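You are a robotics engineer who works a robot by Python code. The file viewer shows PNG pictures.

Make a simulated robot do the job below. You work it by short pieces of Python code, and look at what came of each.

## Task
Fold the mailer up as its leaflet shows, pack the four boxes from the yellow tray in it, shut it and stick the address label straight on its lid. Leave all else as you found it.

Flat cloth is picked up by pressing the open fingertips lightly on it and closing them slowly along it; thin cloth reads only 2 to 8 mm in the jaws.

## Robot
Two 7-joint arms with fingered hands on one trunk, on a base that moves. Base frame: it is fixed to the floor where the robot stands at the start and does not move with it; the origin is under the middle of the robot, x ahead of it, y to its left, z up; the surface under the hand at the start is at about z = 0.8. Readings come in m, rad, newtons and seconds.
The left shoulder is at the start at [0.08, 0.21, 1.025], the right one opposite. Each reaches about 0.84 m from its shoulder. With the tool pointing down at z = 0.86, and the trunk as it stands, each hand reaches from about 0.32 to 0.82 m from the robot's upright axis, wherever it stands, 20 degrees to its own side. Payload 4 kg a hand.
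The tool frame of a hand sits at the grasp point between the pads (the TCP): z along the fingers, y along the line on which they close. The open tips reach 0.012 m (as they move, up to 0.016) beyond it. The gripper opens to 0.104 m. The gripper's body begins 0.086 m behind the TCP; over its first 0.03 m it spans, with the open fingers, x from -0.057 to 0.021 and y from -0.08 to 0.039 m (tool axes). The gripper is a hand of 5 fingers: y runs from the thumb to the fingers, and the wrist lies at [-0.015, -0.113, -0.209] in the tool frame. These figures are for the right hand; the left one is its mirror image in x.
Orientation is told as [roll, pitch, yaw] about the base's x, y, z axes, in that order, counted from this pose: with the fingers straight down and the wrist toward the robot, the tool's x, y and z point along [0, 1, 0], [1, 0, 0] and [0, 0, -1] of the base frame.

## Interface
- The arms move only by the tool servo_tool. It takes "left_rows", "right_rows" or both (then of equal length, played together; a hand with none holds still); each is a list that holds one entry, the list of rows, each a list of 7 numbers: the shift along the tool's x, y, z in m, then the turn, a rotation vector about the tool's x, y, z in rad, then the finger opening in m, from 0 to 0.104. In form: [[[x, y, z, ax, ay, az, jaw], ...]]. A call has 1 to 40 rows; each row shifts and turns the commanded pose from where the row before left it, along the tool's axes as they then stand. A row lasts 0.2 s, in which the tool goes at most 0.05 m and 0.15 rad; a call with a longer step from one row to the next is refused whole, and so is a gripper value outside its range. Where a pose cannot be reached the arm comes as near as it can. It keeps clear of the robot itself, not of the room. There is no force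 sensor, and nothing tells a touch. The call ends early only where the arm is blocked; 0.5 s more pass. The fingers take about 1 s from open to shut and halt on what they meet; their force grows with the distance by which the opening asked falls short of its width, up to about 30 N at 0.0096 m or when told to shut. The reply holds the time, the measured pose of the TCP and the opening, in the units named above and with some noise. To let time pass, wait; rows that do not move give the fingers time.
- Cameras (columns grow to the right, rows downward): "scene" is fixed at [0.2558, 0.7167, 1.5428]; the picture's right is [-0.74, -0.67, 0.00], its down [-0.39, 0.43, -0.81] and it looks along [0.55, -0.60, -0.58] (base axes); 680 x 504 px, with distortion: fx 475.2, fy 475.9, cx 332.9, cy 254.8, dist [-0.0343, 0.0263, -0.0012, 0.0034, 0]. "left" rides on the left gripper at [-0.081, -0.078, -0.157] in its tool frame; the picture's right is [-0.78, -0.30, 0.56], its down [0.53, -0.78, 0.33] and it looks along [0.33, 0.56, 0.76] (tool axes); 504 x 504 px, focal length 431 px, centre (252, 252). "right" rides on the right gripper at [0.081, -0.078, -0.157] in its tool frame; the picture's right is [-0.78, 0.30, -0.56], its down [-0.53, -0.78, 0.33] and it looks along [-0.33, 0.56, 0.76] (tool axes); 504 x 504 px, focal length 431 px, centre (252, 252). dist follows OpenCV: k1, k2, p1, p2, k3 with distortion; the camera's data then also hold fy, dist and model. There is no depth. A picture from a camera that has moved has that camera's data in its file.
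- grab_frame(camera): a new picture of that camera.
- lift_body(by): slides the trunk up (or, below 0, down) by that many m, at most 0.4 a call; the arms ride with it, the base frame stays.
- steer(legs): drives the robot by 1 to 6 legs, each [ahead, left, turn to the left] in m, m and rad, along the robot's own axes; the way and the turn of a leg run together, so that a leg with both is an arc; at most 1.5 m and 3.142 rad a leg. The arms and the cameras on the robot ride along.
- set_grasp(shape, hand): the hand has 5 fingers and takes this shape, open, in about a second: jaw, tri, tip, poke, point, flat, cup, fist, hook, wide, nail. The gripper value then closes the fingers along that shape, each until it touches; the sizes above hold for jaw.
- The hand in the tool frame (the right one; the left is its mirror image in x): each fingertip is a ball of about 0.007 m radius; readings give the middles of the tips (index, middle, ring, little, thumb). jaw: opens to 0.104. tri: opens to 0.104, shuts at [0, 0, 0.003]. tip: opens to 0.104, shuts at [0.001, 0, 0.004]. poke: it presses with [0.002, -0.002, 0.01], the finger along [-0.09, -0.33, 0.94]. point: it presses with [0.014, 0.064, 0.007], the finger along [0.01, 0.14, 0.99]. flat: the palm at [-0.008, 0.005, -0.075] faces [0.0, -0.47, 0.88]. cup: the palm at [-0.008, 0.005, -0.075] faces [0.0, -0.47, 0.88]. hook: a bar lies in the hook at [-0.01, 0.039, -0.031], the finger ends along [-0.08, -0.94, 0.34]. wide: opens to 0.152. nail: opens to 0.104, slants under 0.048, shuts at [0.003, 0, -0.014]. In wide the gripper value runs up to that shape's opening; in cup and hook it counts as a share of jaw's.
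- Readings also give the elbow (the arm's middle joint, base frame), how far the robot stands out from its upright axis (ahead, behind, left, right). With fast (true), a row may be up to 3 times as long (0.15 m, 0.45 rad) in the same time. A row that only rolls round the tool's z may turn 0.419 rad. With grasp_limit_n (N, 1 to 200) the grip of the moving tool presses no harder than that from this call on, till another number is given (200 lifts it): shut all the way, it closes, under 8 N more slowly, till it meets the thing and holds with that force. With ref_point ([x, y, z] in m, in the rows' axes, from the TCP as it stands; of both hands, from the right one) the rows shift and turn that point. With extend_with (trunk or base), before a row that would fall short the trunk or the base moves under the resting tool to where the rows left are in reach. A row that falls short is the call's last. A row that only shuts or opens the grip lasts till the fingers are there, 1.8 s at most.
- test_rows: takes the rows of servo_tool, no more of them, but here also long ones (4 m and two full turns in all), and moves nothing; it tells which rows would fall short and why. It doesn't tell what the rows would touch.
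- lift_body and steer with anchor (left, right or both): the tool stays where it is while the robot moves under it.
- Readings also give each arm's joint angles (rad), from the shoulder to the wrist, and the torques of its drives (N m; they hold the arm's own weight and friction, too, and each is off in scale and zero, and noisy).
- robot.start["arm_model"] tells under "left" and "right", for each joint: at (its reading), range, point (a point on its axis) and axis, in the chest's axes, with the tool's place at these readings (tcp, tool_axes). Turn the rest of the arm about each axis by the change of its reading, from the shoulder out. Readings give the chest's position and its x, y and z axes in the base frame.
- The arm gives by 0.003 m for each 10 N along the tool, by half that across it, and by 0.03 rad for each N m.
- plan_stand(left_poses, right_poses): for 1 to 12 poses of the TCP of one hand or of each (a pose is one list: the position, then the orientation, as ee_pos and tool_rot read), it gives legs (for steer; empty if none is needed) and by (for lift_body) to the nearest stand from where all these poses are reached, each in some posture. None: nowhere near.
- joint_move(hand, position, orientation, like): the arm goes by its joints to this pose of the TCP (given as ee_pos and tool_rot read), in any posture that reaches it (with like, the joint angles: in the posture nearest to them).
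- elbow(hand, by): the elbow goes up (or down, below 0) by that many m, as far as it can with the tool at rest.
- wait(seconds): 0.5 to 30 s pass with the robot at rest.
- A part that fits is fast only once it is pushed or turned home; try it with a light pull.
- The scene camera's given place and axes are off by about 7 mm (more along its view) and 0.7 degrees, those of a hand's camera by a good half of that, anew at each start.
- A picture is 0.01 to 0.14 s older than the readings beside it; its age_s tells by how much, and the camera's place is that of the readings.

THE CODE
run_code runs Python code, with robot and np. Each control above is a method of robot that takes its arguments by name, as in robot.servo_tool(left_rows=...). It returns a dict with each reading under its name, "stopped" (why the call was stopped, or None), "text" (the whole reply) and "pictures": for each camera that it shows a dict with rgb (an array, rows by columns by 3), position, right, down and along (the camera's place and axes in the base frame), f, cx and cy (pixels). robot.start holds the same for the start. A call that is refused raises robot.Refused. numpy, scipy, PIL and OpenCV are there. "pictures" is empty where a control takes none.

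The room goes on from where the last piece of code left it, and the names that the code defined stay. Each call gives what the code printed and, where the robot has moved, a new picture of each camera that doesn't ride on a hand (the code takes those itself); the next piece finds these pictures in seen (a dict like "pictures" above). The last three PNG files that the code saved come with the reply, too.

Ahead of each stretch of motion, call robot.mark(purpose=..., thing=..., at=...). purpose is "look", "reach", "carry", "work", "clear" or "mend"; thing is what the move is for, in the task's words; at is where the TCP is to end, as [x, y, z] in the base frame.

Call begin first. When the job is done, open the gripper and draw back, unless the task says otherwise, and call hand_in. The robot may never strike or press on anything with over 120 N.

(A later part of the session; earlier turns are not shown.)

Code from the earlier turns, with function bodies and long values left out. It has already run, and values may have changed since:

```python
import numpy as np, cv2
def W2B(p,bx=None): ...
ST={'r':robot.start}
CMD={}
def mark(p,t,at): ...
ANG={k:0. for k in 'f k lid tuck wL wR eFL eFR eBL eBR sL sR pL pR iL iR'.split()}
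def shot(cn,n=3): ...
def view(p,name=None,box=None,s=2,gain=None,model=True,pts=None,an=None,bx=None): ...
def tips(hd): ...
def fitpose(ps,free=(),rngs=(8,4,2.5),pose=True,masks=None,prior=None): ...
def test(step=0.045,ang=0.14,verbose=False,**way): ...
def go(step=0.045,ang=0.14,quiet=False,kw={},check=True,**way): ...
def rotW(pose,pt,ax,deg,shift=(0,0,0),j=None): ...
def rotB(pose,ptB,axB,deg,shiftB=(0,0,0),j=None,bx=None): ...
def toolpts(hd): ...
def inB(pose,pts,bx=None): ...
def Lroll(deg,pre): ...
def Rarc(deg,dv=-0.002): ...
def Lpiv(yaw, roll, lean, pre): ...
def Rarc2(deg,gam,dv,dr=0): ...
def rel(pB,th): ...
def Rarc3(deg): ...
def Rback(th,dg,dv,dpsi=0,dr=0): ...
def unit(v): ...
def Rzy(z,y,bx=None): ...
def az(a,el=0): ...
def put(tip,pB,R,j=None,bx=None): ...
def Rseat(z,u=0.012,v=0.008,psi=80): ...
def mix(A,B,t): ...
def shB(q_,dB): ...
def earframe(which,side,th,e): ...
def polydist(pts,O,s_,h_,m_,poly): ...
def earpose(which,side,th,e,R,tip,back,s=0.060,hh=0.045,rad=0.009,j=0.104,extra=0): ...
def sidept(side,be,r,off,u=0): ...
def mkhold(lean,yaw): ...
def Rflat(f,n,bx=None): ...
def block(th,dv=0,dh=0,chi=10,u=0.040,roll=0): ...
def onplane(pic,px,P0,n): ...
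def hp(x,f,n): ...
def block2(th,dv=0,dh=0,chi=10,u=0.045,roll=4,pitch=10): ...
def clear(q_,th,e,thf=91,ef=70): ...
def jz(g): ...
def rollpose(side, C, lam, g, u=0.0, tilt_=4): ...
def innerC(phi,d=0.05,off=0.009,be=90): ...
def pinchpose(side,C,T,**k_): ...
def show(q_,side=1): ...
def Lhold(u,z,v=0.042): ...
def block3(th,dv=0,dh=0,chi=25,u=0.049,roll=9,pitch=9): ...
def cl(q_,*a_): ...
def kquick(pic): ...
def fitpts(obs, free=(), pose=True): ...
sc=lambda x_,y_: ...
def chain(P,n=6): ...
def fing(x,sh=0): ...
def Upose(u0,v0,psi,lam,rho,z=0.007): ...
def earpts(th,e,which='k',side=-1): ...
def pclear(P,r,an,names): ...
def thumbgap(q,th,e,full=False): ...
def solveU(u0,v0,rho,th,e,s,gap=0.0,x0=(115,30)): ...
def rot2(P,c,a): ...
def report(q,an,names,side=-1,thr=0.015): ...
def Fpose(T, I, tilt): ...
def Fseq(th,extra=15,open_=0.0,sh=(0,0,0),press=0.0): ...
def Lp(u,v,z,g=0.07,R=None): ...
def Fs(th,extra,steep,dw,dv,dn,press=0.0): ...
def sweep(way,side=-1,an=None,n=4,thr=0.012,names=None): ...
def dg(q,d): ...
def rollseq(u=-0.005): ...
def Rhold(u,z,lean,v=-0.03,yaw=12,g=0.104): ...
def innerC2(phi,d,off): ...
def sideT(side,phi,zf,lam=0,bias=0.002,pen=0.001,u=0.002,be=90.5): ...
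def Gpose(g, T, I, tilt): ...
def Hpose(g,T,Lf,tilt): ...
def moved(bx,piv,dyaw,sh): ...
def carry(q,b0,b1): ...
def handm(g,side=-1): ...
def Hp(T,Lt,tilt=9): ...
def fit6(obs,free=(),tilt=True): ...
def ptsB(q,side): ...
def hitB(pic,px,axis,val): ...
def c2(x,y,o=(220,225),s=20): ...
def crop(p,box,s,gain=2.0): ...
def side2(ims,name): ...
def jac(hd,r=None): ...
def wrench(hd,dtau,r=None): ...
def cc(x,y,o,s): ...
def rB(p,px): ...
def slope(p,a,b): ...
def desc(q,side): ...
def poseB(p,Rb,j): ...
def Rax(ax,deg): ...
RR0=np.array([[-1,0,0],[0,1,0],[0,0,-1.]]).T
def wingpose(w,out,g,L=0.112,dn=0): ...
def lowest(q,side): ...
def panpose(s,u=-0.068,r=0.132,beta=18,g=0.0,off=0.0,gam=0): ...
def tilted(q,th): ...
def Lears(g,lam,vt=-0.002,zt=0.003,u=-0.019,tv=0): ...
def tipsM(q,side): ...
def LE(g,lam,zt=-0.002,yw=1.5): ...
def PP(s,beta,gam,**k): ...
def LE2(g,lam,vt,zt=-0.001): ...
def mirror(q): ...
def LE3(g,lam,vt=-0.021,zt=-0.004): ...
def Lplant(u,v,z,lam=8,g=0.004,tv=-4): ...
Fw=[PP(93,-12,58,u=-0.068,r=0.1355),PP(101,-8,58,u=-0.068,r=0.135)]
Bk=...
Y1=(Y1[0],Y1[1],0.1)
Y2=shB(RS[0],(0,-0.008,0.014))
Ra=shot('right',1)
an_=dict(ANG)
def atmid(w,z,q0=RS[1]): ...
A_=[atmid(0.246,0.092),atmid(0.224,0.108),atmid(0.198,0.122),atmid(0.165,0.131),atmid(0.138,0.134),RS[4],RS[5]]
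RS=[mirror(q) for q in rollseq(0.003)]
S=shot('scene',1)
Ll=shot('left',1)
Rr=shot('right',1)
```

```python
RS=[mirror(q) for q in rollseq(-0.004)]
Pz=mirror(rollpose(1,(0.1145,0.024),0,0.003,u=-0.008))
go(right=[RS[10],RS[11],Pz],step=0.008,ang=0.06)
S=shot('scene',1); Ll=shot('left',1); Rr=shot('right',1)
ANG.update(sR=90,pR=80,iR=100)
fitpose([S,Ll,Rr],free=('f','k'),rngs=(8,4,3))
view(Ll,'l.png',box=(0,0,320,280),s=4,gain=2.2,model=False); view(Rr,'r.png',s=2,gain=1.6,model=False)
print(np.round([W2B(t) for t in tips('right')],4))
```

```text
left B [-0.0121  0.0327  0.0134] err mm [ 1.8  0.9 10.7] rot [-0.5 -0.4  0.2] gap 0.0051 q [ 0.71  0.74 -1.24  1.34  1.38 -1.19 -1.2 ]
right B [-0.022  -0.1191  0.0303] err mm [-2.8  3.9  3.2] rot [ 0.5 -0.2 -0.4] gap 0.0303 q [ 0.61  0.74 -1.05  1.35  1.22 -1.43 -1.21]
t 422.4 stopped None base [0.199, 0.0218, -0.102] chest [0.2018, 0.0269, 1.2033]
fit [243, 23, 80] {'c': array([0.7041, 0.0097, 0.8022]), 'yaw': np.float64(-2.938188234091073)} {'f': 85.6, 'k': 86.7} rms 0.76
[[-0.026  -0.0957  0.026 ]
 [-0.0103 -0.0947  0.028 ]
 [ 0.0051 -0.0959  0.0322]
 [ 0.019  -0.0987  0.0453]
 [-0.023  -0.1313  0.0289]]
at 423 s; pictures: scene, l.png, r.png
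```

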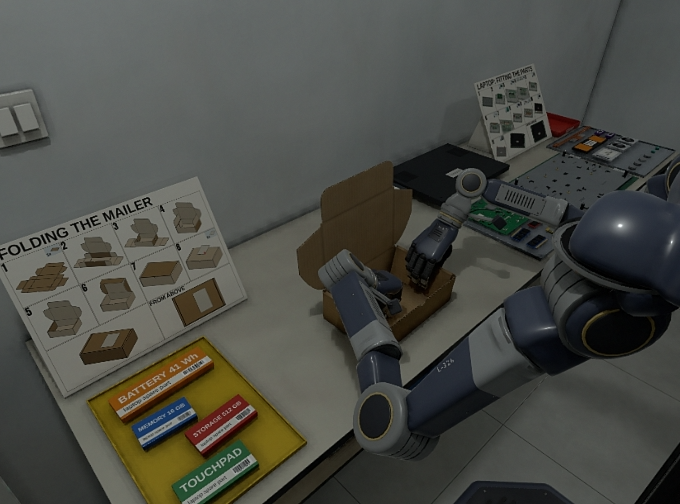

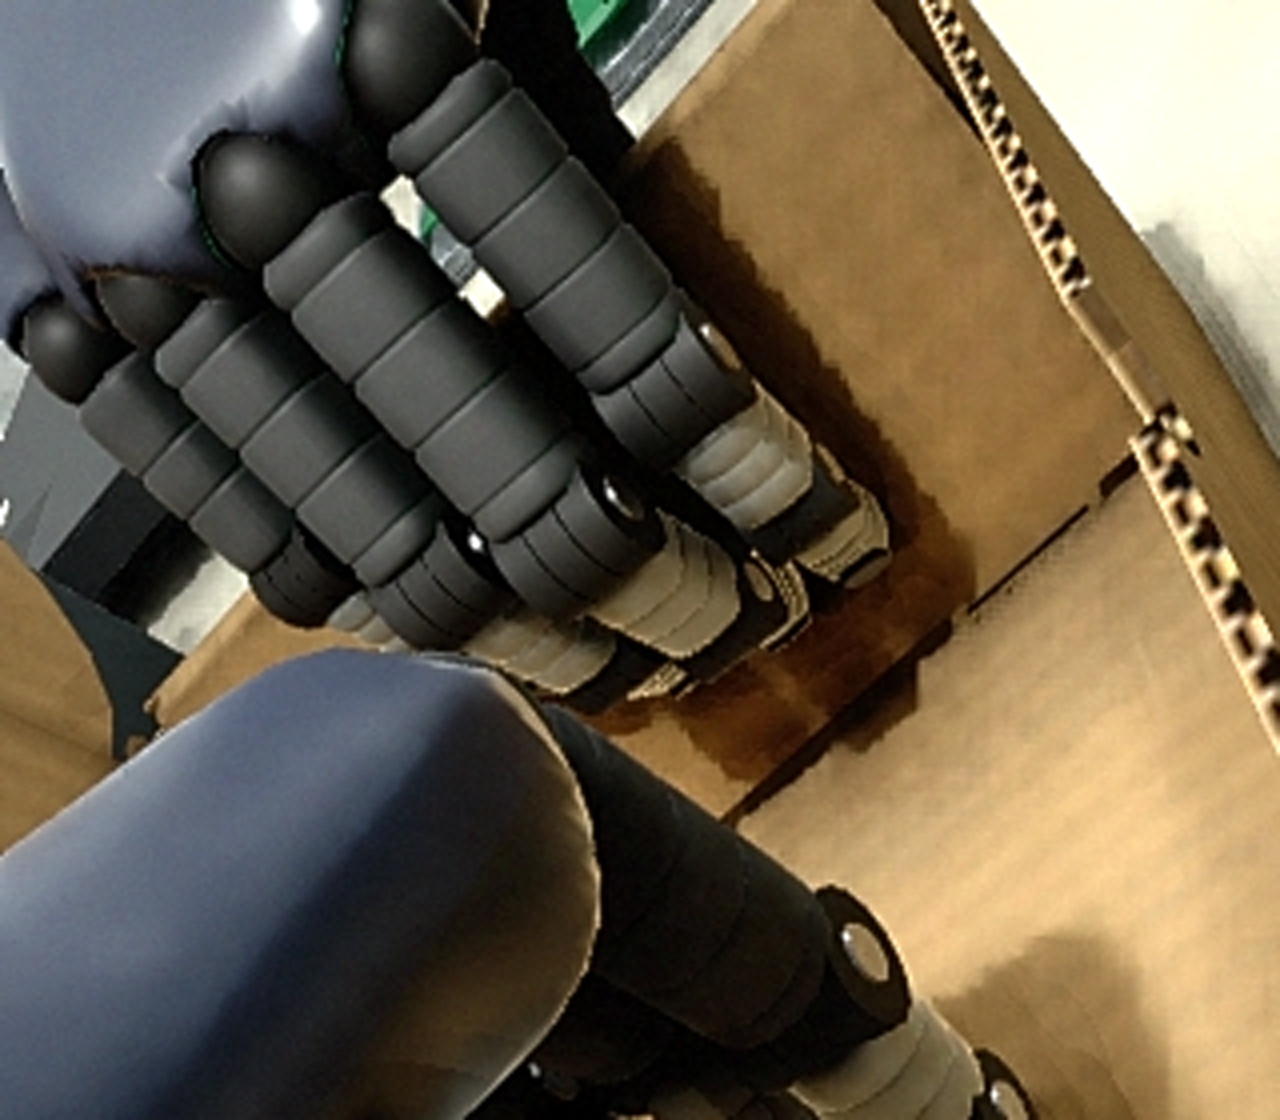

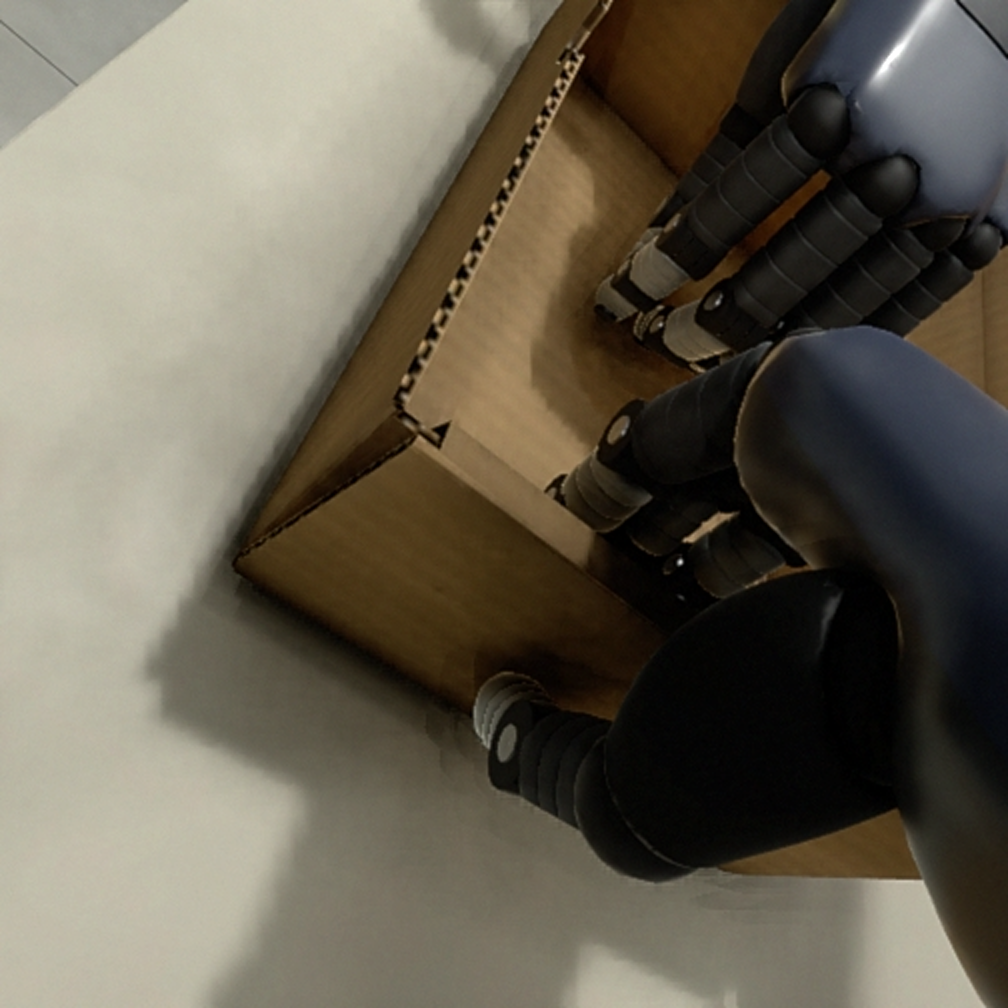

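```python
qr=tuple(CMD['right'])
Pz2=shB((qr[0],qr[1],0.0),(0,-0.004,0.004))
go(right=[Pz2],step=0.002,ang=0.06,kw={'grasp_limit_n':200})
S=shot('scene',1); Ll=shot('left',1); Rr=shot('right',1)
view(Ll,'l.png',box=(0,0,320,280),s=4,gain=2.2,model=False); view(Rr,'r.png',box=(170,170,270,270),s=9,gain=2,model=False)
print(np.round([W2B(t) for t in tips('right')],4))
```

```text
left B [-0.0124  0.0313  0.0136] err mm [ 1.6  0.4 10.9] rot [-0.7 -0.3  0.2] gap 0.0039 q [ 0.71  0.74 -1.24  1.34  1.38 -1.19 -1.2 ]
right B [-0.0211 -0.1239  0.0312] err mm [-2.1  4.1  0.1] rot [ 0.5  0.  -0.1] gap 0.0262 q [ 0.61  0.74 -1.05  1.35  1.22 -1.44 -1.21]
t 423.7 stopped None base [0.1989, 0.0218, -0.102] chest [0.2023, 0.027, 1.2032]
[[-0.0258 -0.1008  0.0268]
 [-0.01   -0.1012  0.0292]
 [ 0.0065 -0.1008  0.0331]
 [ 0.0199 -0.1039  0.046 ]
 [-0.0225 -0.1327  0.0306]]
at 424 s; pictures: scene, l.png, r.png
```

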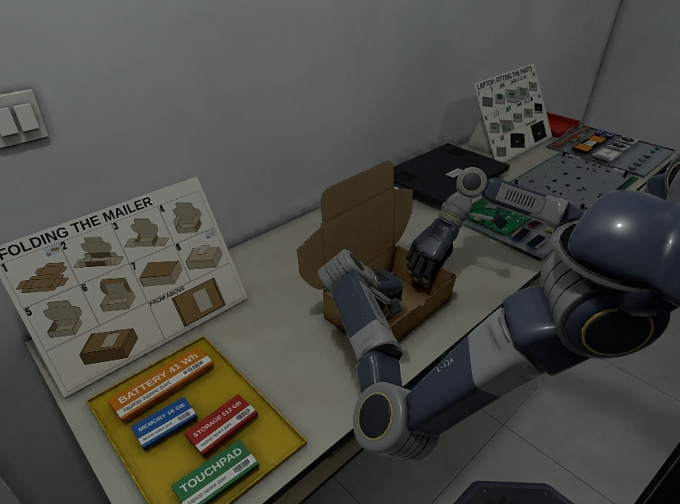

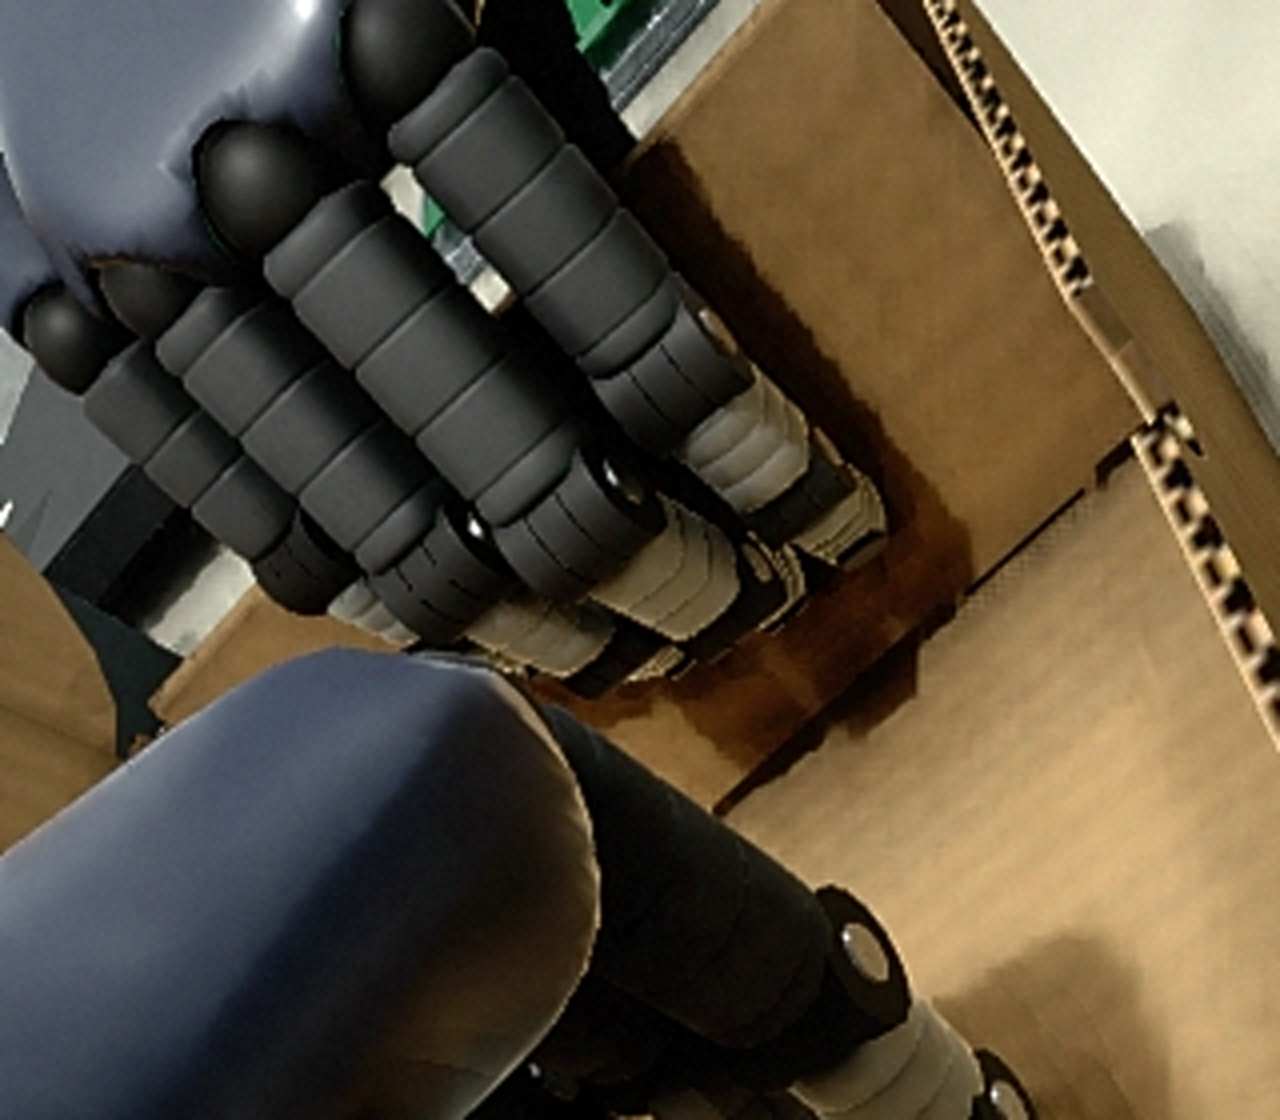

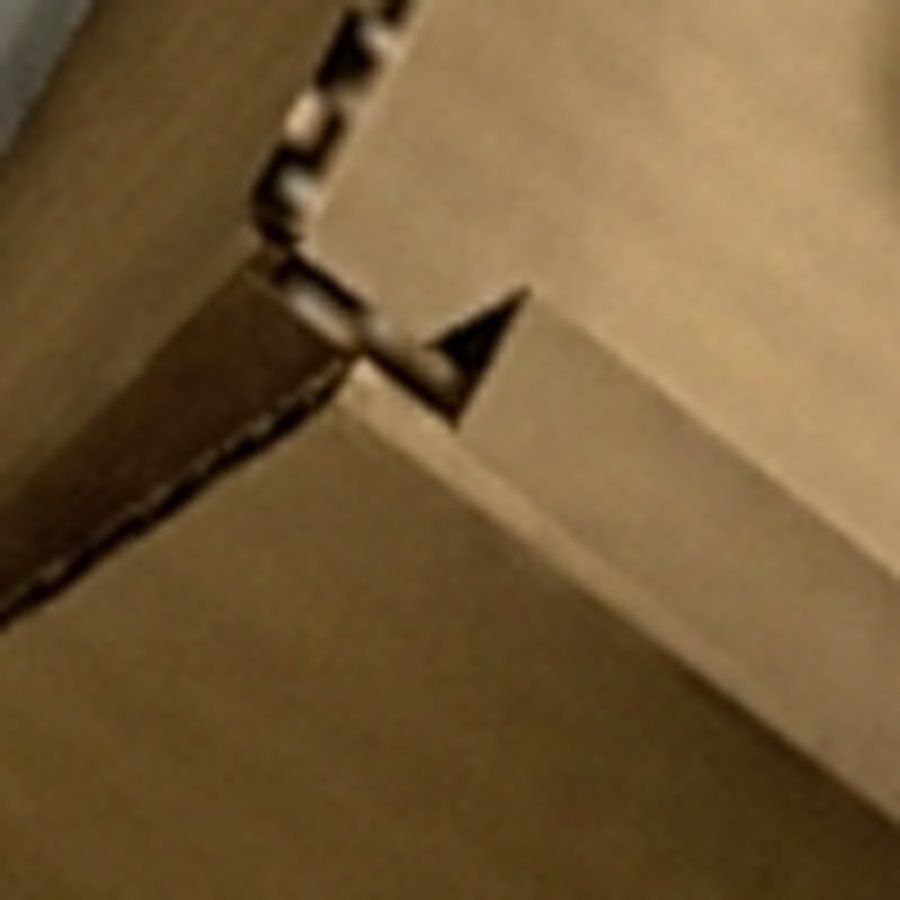

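```python
qr=tuple(CMD['right'])
Pz3=shB((qr[0],qr[1],0.0),(0,-0.005,0.003))
go(right=[Pz3],step=0.0012,ang=0.06)
S=shot('scene',1); Ll=shot('left',1); Rr=shot('right',1)
view(Ll,'l.png',box=(0,0,320,280),s=4,gain=2.2,model=False); view(Rr,'r.png',box=(170,160,280,270),s=9,gain=2,model=False)
print(np.round([W2B(t) for t in tips('right')],4))
```

```text
left B [-0.0117  0.0299  0.0133] err mm [ 2.4 -1.  10.6] rot [-0.7 -0.3  0.2] gap 0.0041 q [ 0.71  0.74 -1.24  1.34  1.38 -1.18 -1.2 ]
right B [-0.0223 -0.1305  0.0312] err mm [-3.2  2.5 -2.9] rot [0.1 0.3 0.2] gap 0.0126 q [ 0.63  0.76 -1.07  1.35  1.24 -1.44 -1.22]
t 426.0 stopped None base [0.1989, 0.0218, -0.102] chest [0.2032, 0.0273, 1.2033]
[[-0.0251 -0.116   0.0274]
 [-0.0099 -0.1143  0.0289]
 [ 0.0047 -0.1145  0.0342]
 [ 0.0201 -0.1139  0.0461]
 [-0.0216 -0.1343  0.0307]]
at 426 s; pictures: scene, l.png, r.png
```

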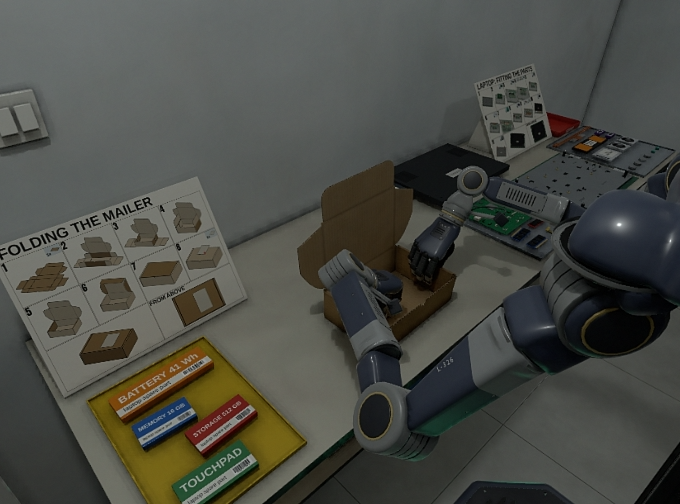

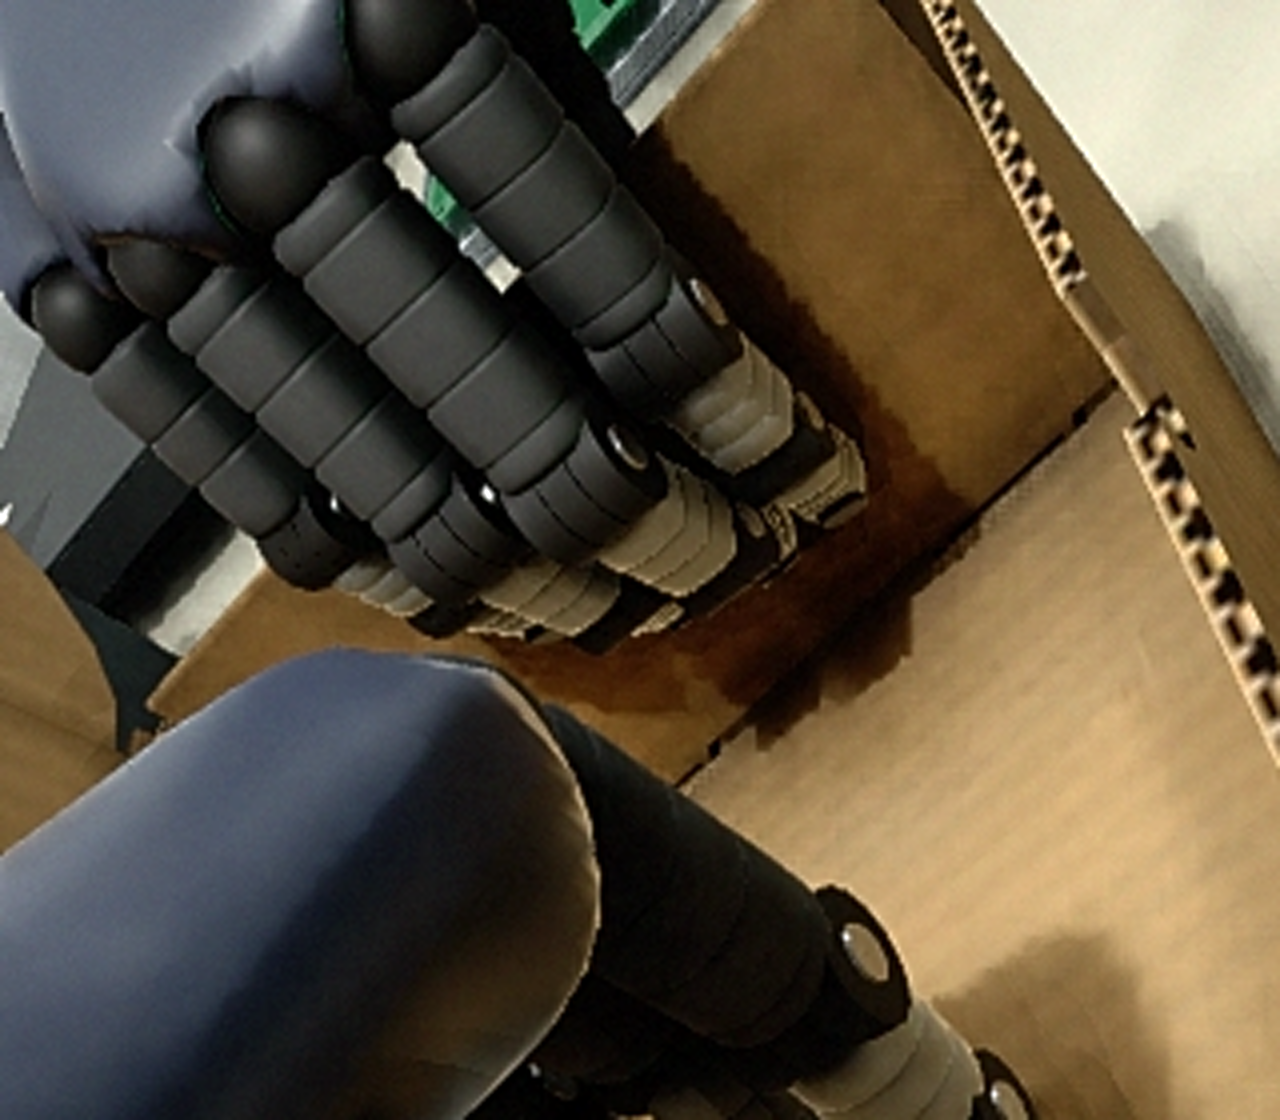

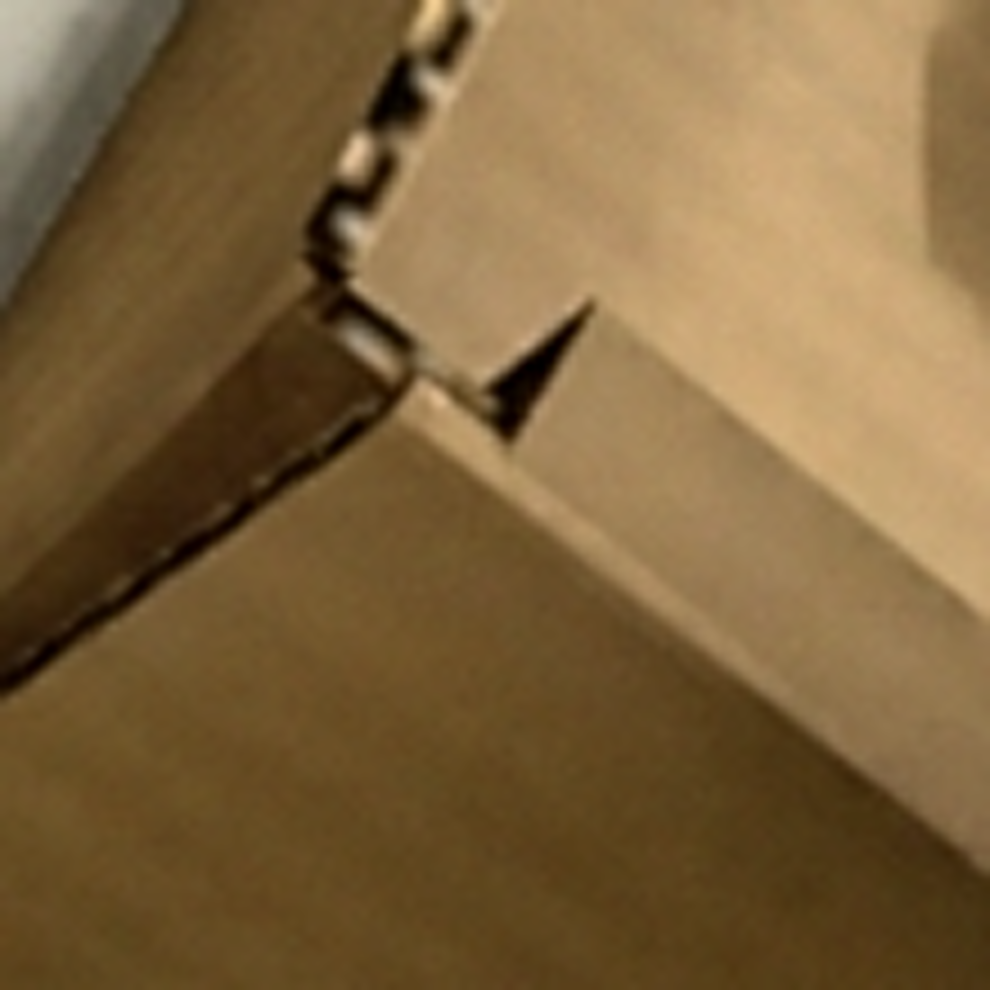

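```python
ANG.update(pR=62,iR=118)
fitpose([S,Ll,Rr],free=('f','k'),rngs=(8,4,3))
print(np.round([W2B(t) for t in tips('right')],4))
def Rtilt(u,z,th,g,v=-0.1222): return poseB((u,v,z),Rax((0,1,0),th)@RR0,g)
Z1=Rtilt(-0.026,0.036,6,0.017,v=-0.124); Z2=Rtilt(-0.036,0.044,24,0.017); Z3=Rtilt(-0.048,0.049,43,0.016); Z4=Rtilt(-0.048,0.044,43,0.0,v=-0.1235); Z5=Rtilt(-0.048,0.022,43,0.0,v=-0.1225)
test(right=[Z1,Z2,Z3,Z4,Z5],verbose=True)
print(report(Z4,ANG,['lid','wR','k','f'],side=-1,thr=0.02), lowest(Z5,-1))
```

```text
fit [271, 27, 52] {'c': array([0.7043, 0.0077, 0.8022]), 'yaw': np.float64(-3.052647597196592)} {'f': 85.8, 'k': 86.6} rms 0.78
[[-0.0251 -0.114   0.0274]
 [-0.0099 -0.1122  0.0289]
 [ 0.0047 -0.1124  0.0342]
 [ 0.0201 -0.1118  0.0461]
 [-0.0216 -0.1322  0.0307]]
10 rows: every row is in reach
r[tab:19] palm[wR:4@26] wrist[wR:-6@1] {'i': 18, 'm': 6, 'r': -3, 'l': 0, 't': 15, 'palm': 41, 'wrist': 88, 'cam': 156}
at 426 s; pictures: scene
```

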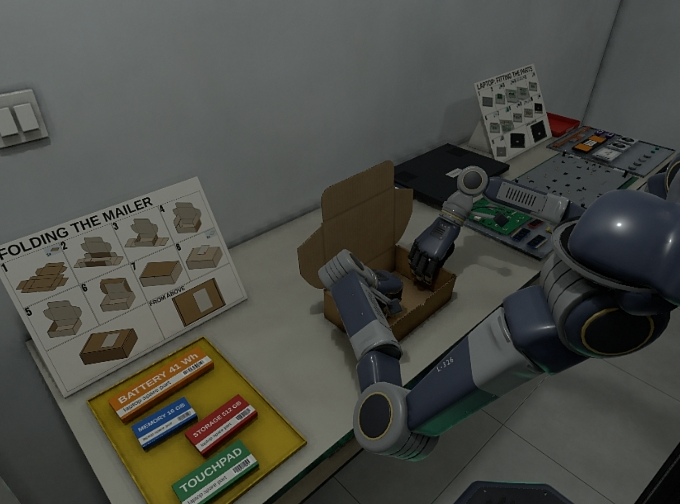

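```python
mark("work","mailer right top fold",list(Z5[0]))
go(right=[Z1,Z2,Z3,Z4],step=[0.01,0.014,0.014,0.002],ang=0.11)
Ll=shot('left',1); Rr=shot('right',1)
view(Ll,'l.png',box=(0,0,320,280),s=4,gain=2.2,model=False); view(Rr,'r.png',s=2,gain=1.6,model=False)
print(np.round([W2B(t) for t in tips('right')],4)); tq0=np.array(ST['r']['right_joint torques']); print(tq0)
```

```text
left B [-0.0141  0.0317  0.0132] err mm [ 0.3 -1.2 10.5] rot [-0.6 -0.3  0.2] gap 0.0043 q [ 0.7   0.74 -1.24  1.34  1.38 -1.18 -1.2 ]
right B [-0.0496 -0.1219  0.0512] err mm [-1.6  1.6  7.2] rot [ 0.6 -0.7  0.1] gap 0.0118 q [ 0.16  1.06 -0.92  0.43  1.58 -1.89 -1.14]
t 428.9 stopped None base [0.1989, 0.0217, -0.102] chest [0.1998, 0.0252, 1.2046]
[[-0.0555 -0.1098  0.0525]
 [-0.0437 -0.1097  0.0423]
 [-0.0295 -0.1094  0.033 ]
 [-0.0094 -0.1107  0.0315]
 [-0.0503 -0.1286  0.0498]]
[-0.71 12.54  0.31  1.54 -0.6   0.82  0.09]
at 429 s; pictures: scene, l.png, r.png
```

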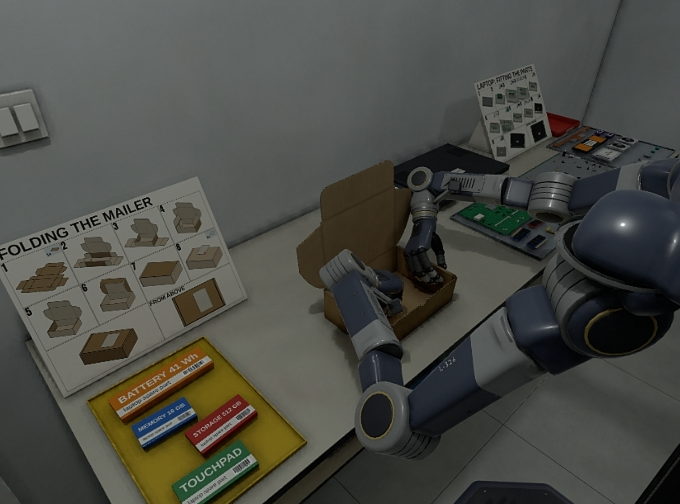

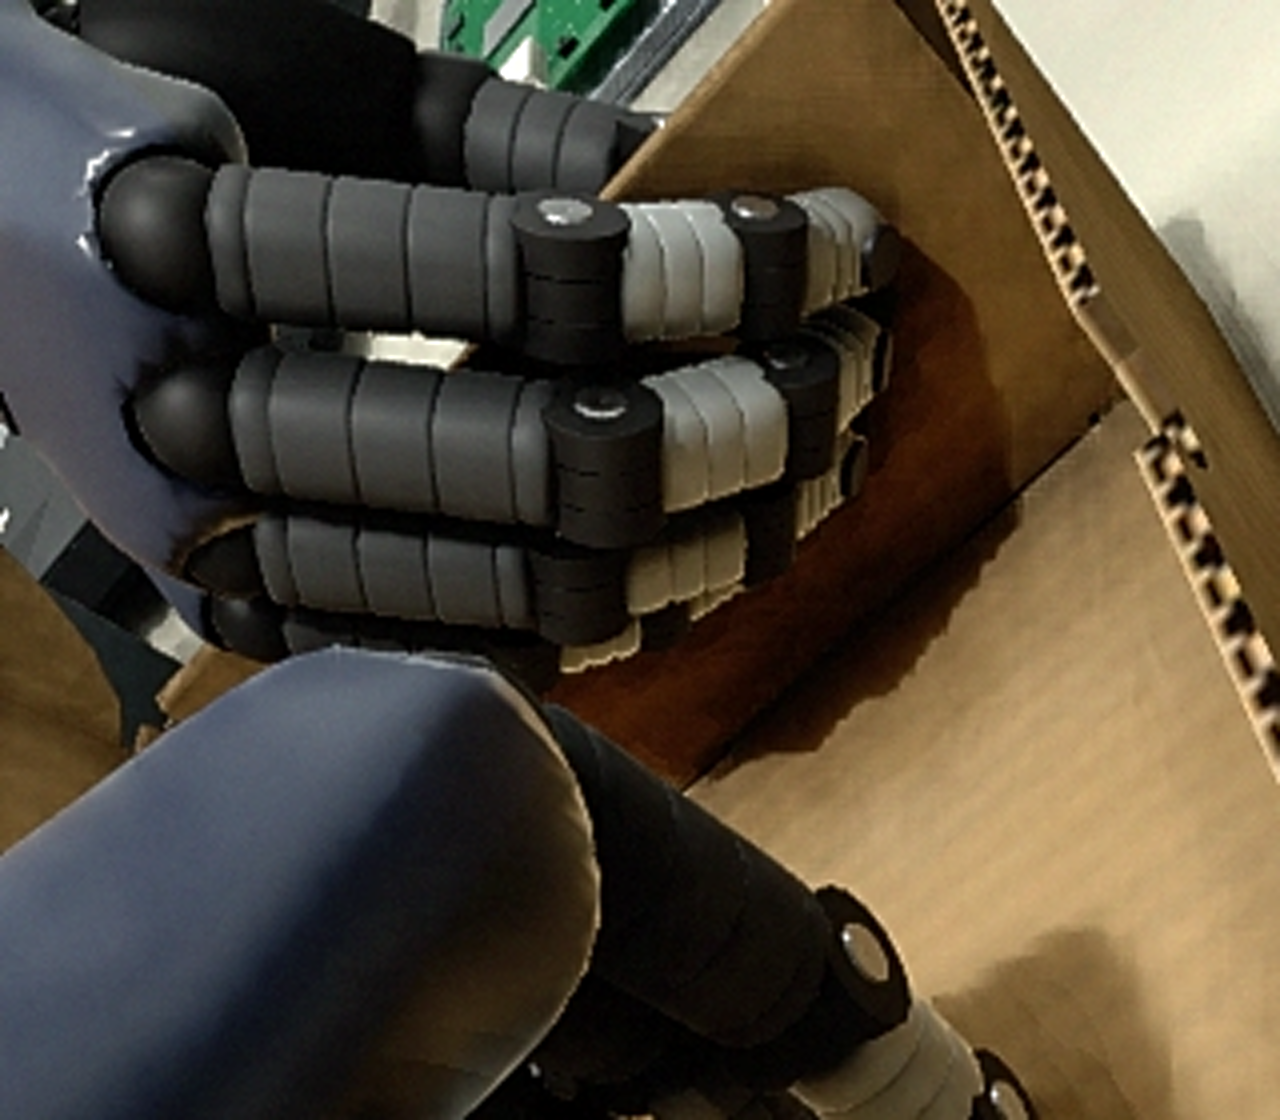

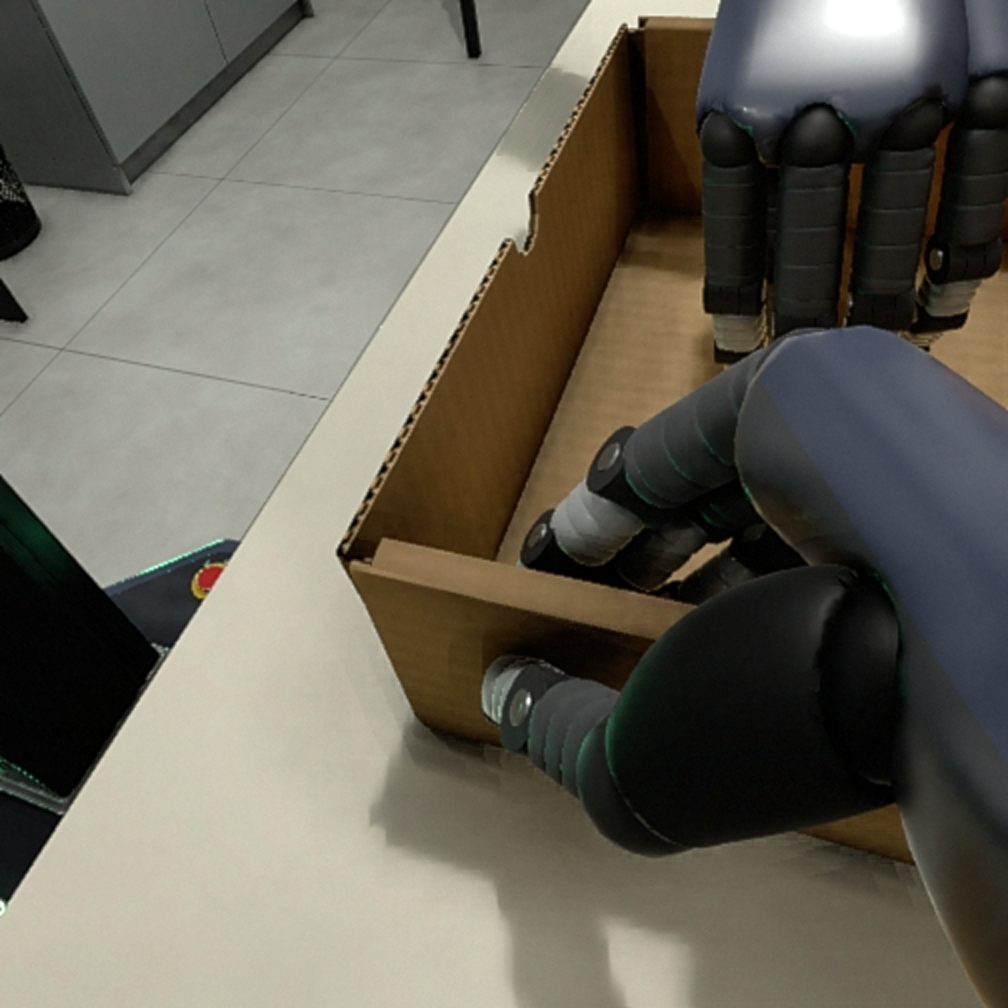

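```python
Z4b=Rtilt(-0.048,0.036,43,0.008,v=-0.1225); Z5=Rtilt(-0.048,0.023,43,0.003,v=-0.1225)
go(right=[Z4b,Z5],step=0.004,ang=0.11,check=False)
Lb=Ll; Ll=shot('left',1); Rr=shot('right',1)
view(Ll,'l.png',box=(0,0,320,280),s=4,gain=2.2,model=False); view(Rr,'r.png',s=2,gain=1.6,model=False)
print(np.round([W2B(t) for t in tips('right')],4)); print(ST['r']['right_joint torques'])
F,M,res,t=wrench('right',np.array(ST['r']['right_joint torques'])-tq0); print(np.round(F,1),np.round(M,2))
```

```text
left B [-0.0158  0.03    0.0132] err mm [-1.4 -2.9 10.5] rot [-0.5 -0.7  0.2] gap 0.0055 q [ 0.7   0.74 -1.24  1.33  1.38 -1.18 -1.21]
right B [-0.0455 -0.1225  0.0421] err mm [ 2.5  0.  19.1] rot [ 1.2 -3.5  1.1] gap 0.0119 q [ 0.15  1.07 -0.92  0.4   1.57 -1.86 -1.21]
t 430.6 stopped None base [0.1989, 0.0216, -0.102] chest [0.1952, 0.0252, 1.2051]
[[-0.0506 -0.1107  0.0431]
 [-0.0406 -0.1102  0.0334]
 [-0.0248 -0.1104  0.0255]
 [-0.0046 -0.1103  0.0245]
 [-0.0507 -0.1287  0.0453]]
[-1.39, -1.73, -4.07, -3.63, -3.75, 4.65, 0.25]
[ 4.8 -3.8 32.6] [-0.07 -0.35  1.33]
at 431 s; pictures: scene, l.png, r.png
```

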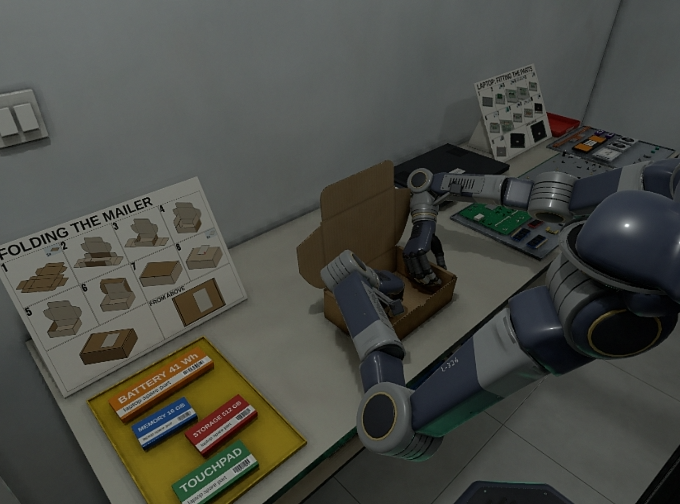

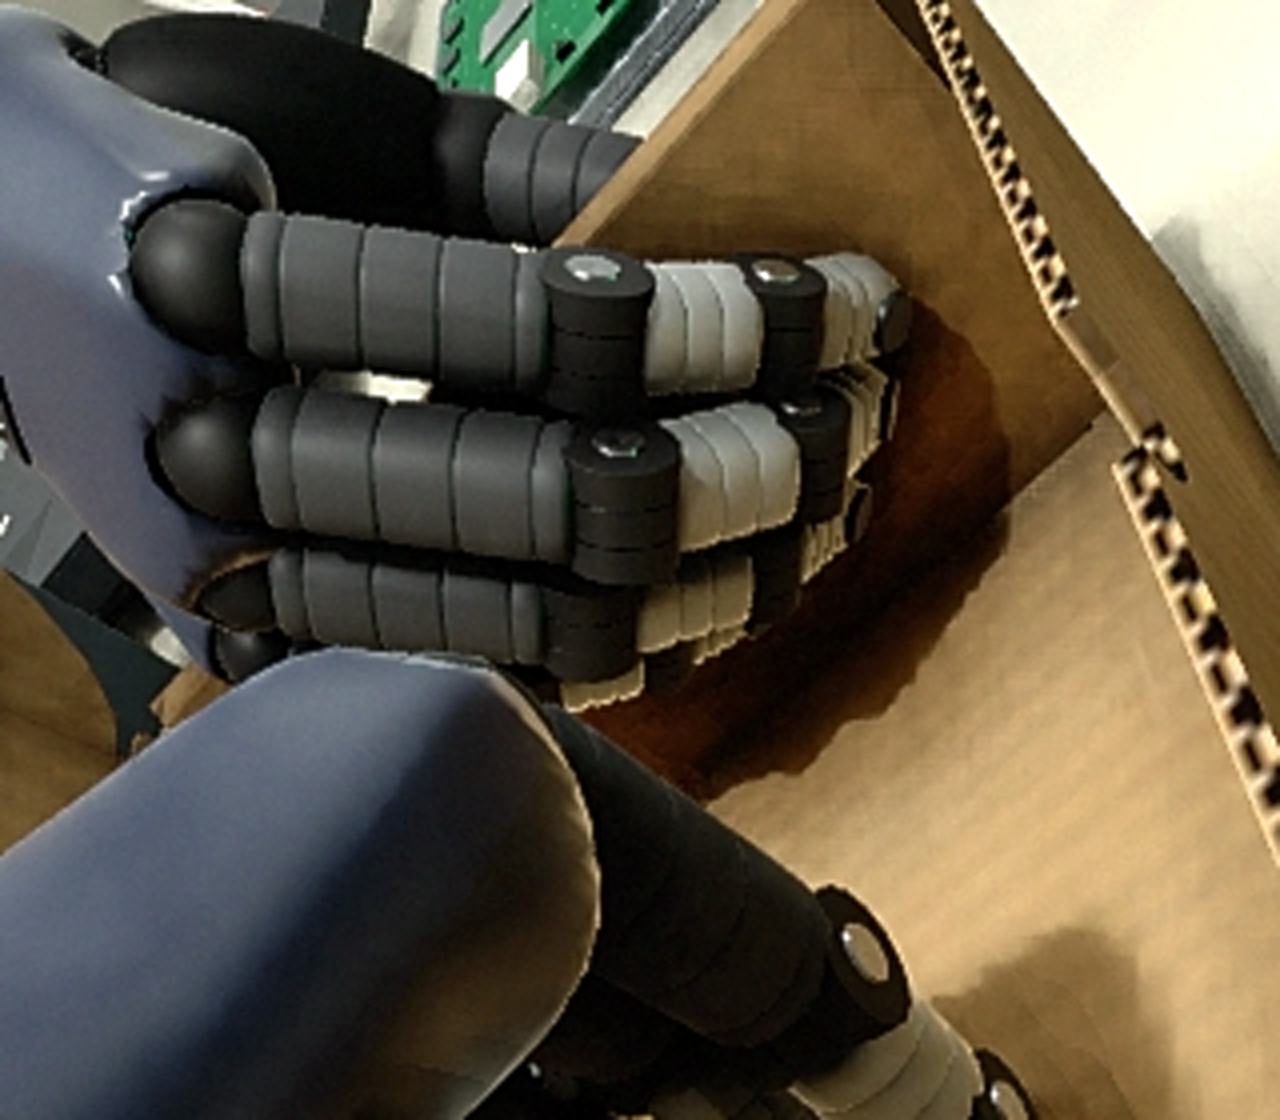

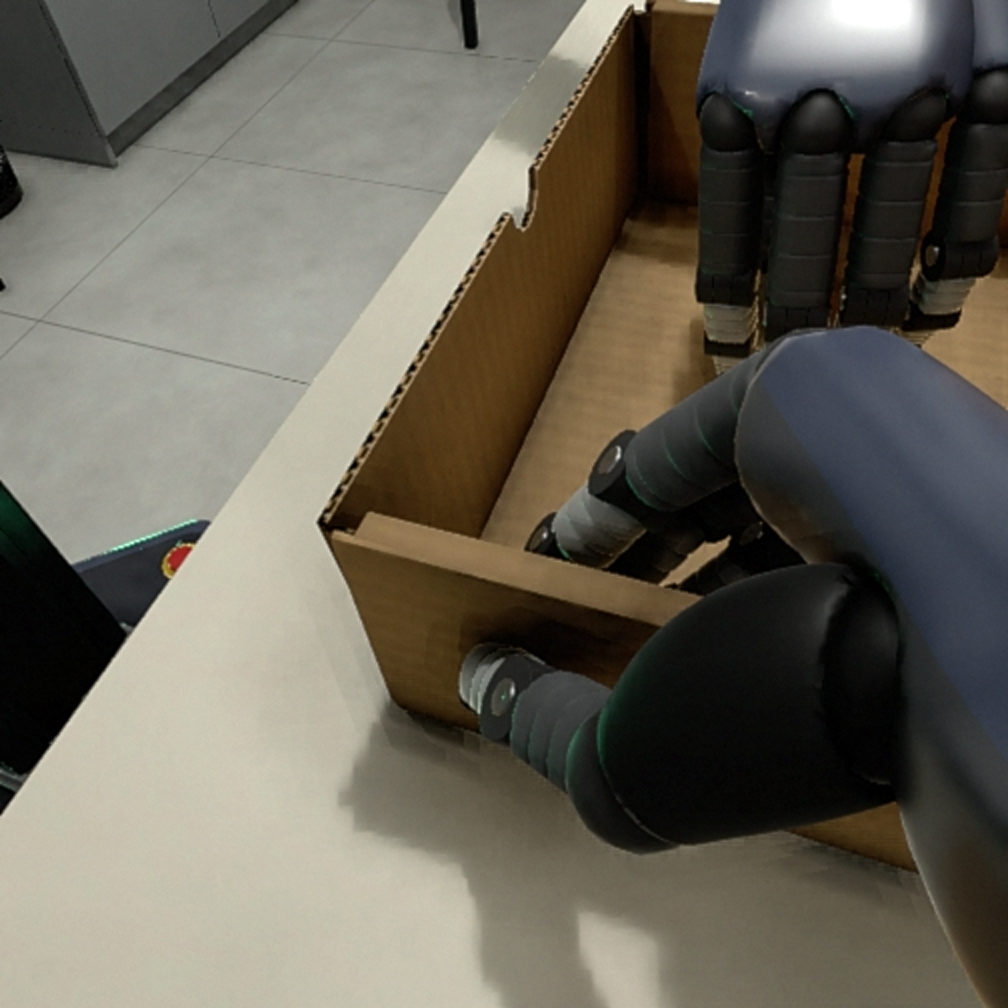

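```python
side2([crop(Rr,(150,235,210,295),12)],'r0.png')
way=[Rtilt(-0.048,0.0235+0.0005*n,43,g,v=-0.1225) for n,g in enumerate([0.009,0.014,0.02])]
Z6=Rtilt(-0.048,0.047,41,0.026); Z7=Rtilt(-0.04,0.065,25,0.035)
mark("clear","mailer right inner wall",list(Z7[0]))
go(right=way+[Z6,Z7],step=[0.005,0.005,0.005,0.008,0.02],ang=0.11,check=False)
S=shot('scene',1); Ll=shot('left',1); Rr=shot('right',1)
ANG.update(pR=90,iR=90)
view(Ll,'l.png',box=(0,0,320,280),s=4,gain=2.2,model=False); view(Rr,'r.png',s=2,gain=1.6,model=False)
print(np.round([W2B(t) for t in tips('right')],4))
```

```text
left B [-0.013  0.031  0.013] err mm [ 1.4 -1.9 10.3] rot [-0.6 -0.4  0.2] gap 0.0058 q [ 0.71  0.74 -1.24  1.34  1.38 -1.19 -1.2 ]
right B [-0.0415 -0.1226  0.0643] err mm [-1.5 -0.4 -0.7] rot [ 0.1  0.3 -0.1] gap 0.0346 q [ 0.38  0.97 -0.97  0.94  1.5  -1.75 -1.04]
t 433.8 stopped None base [0.1989, 0.0218, -0.102] chest [0.2019, 0.0261, 1.2034]
[[-0.0482 -0.0989  0.063 ]
 [-0.0331 -0.0977  0.0555]
 [-0.0165 -0.0975  0.052 ]
 [ 0.0032 -0.0959  0.0566]
 [-0.0427 -0.1479  0.0613]]
at 434 s; pictures: scene, r0.png, l.png, r.png
```

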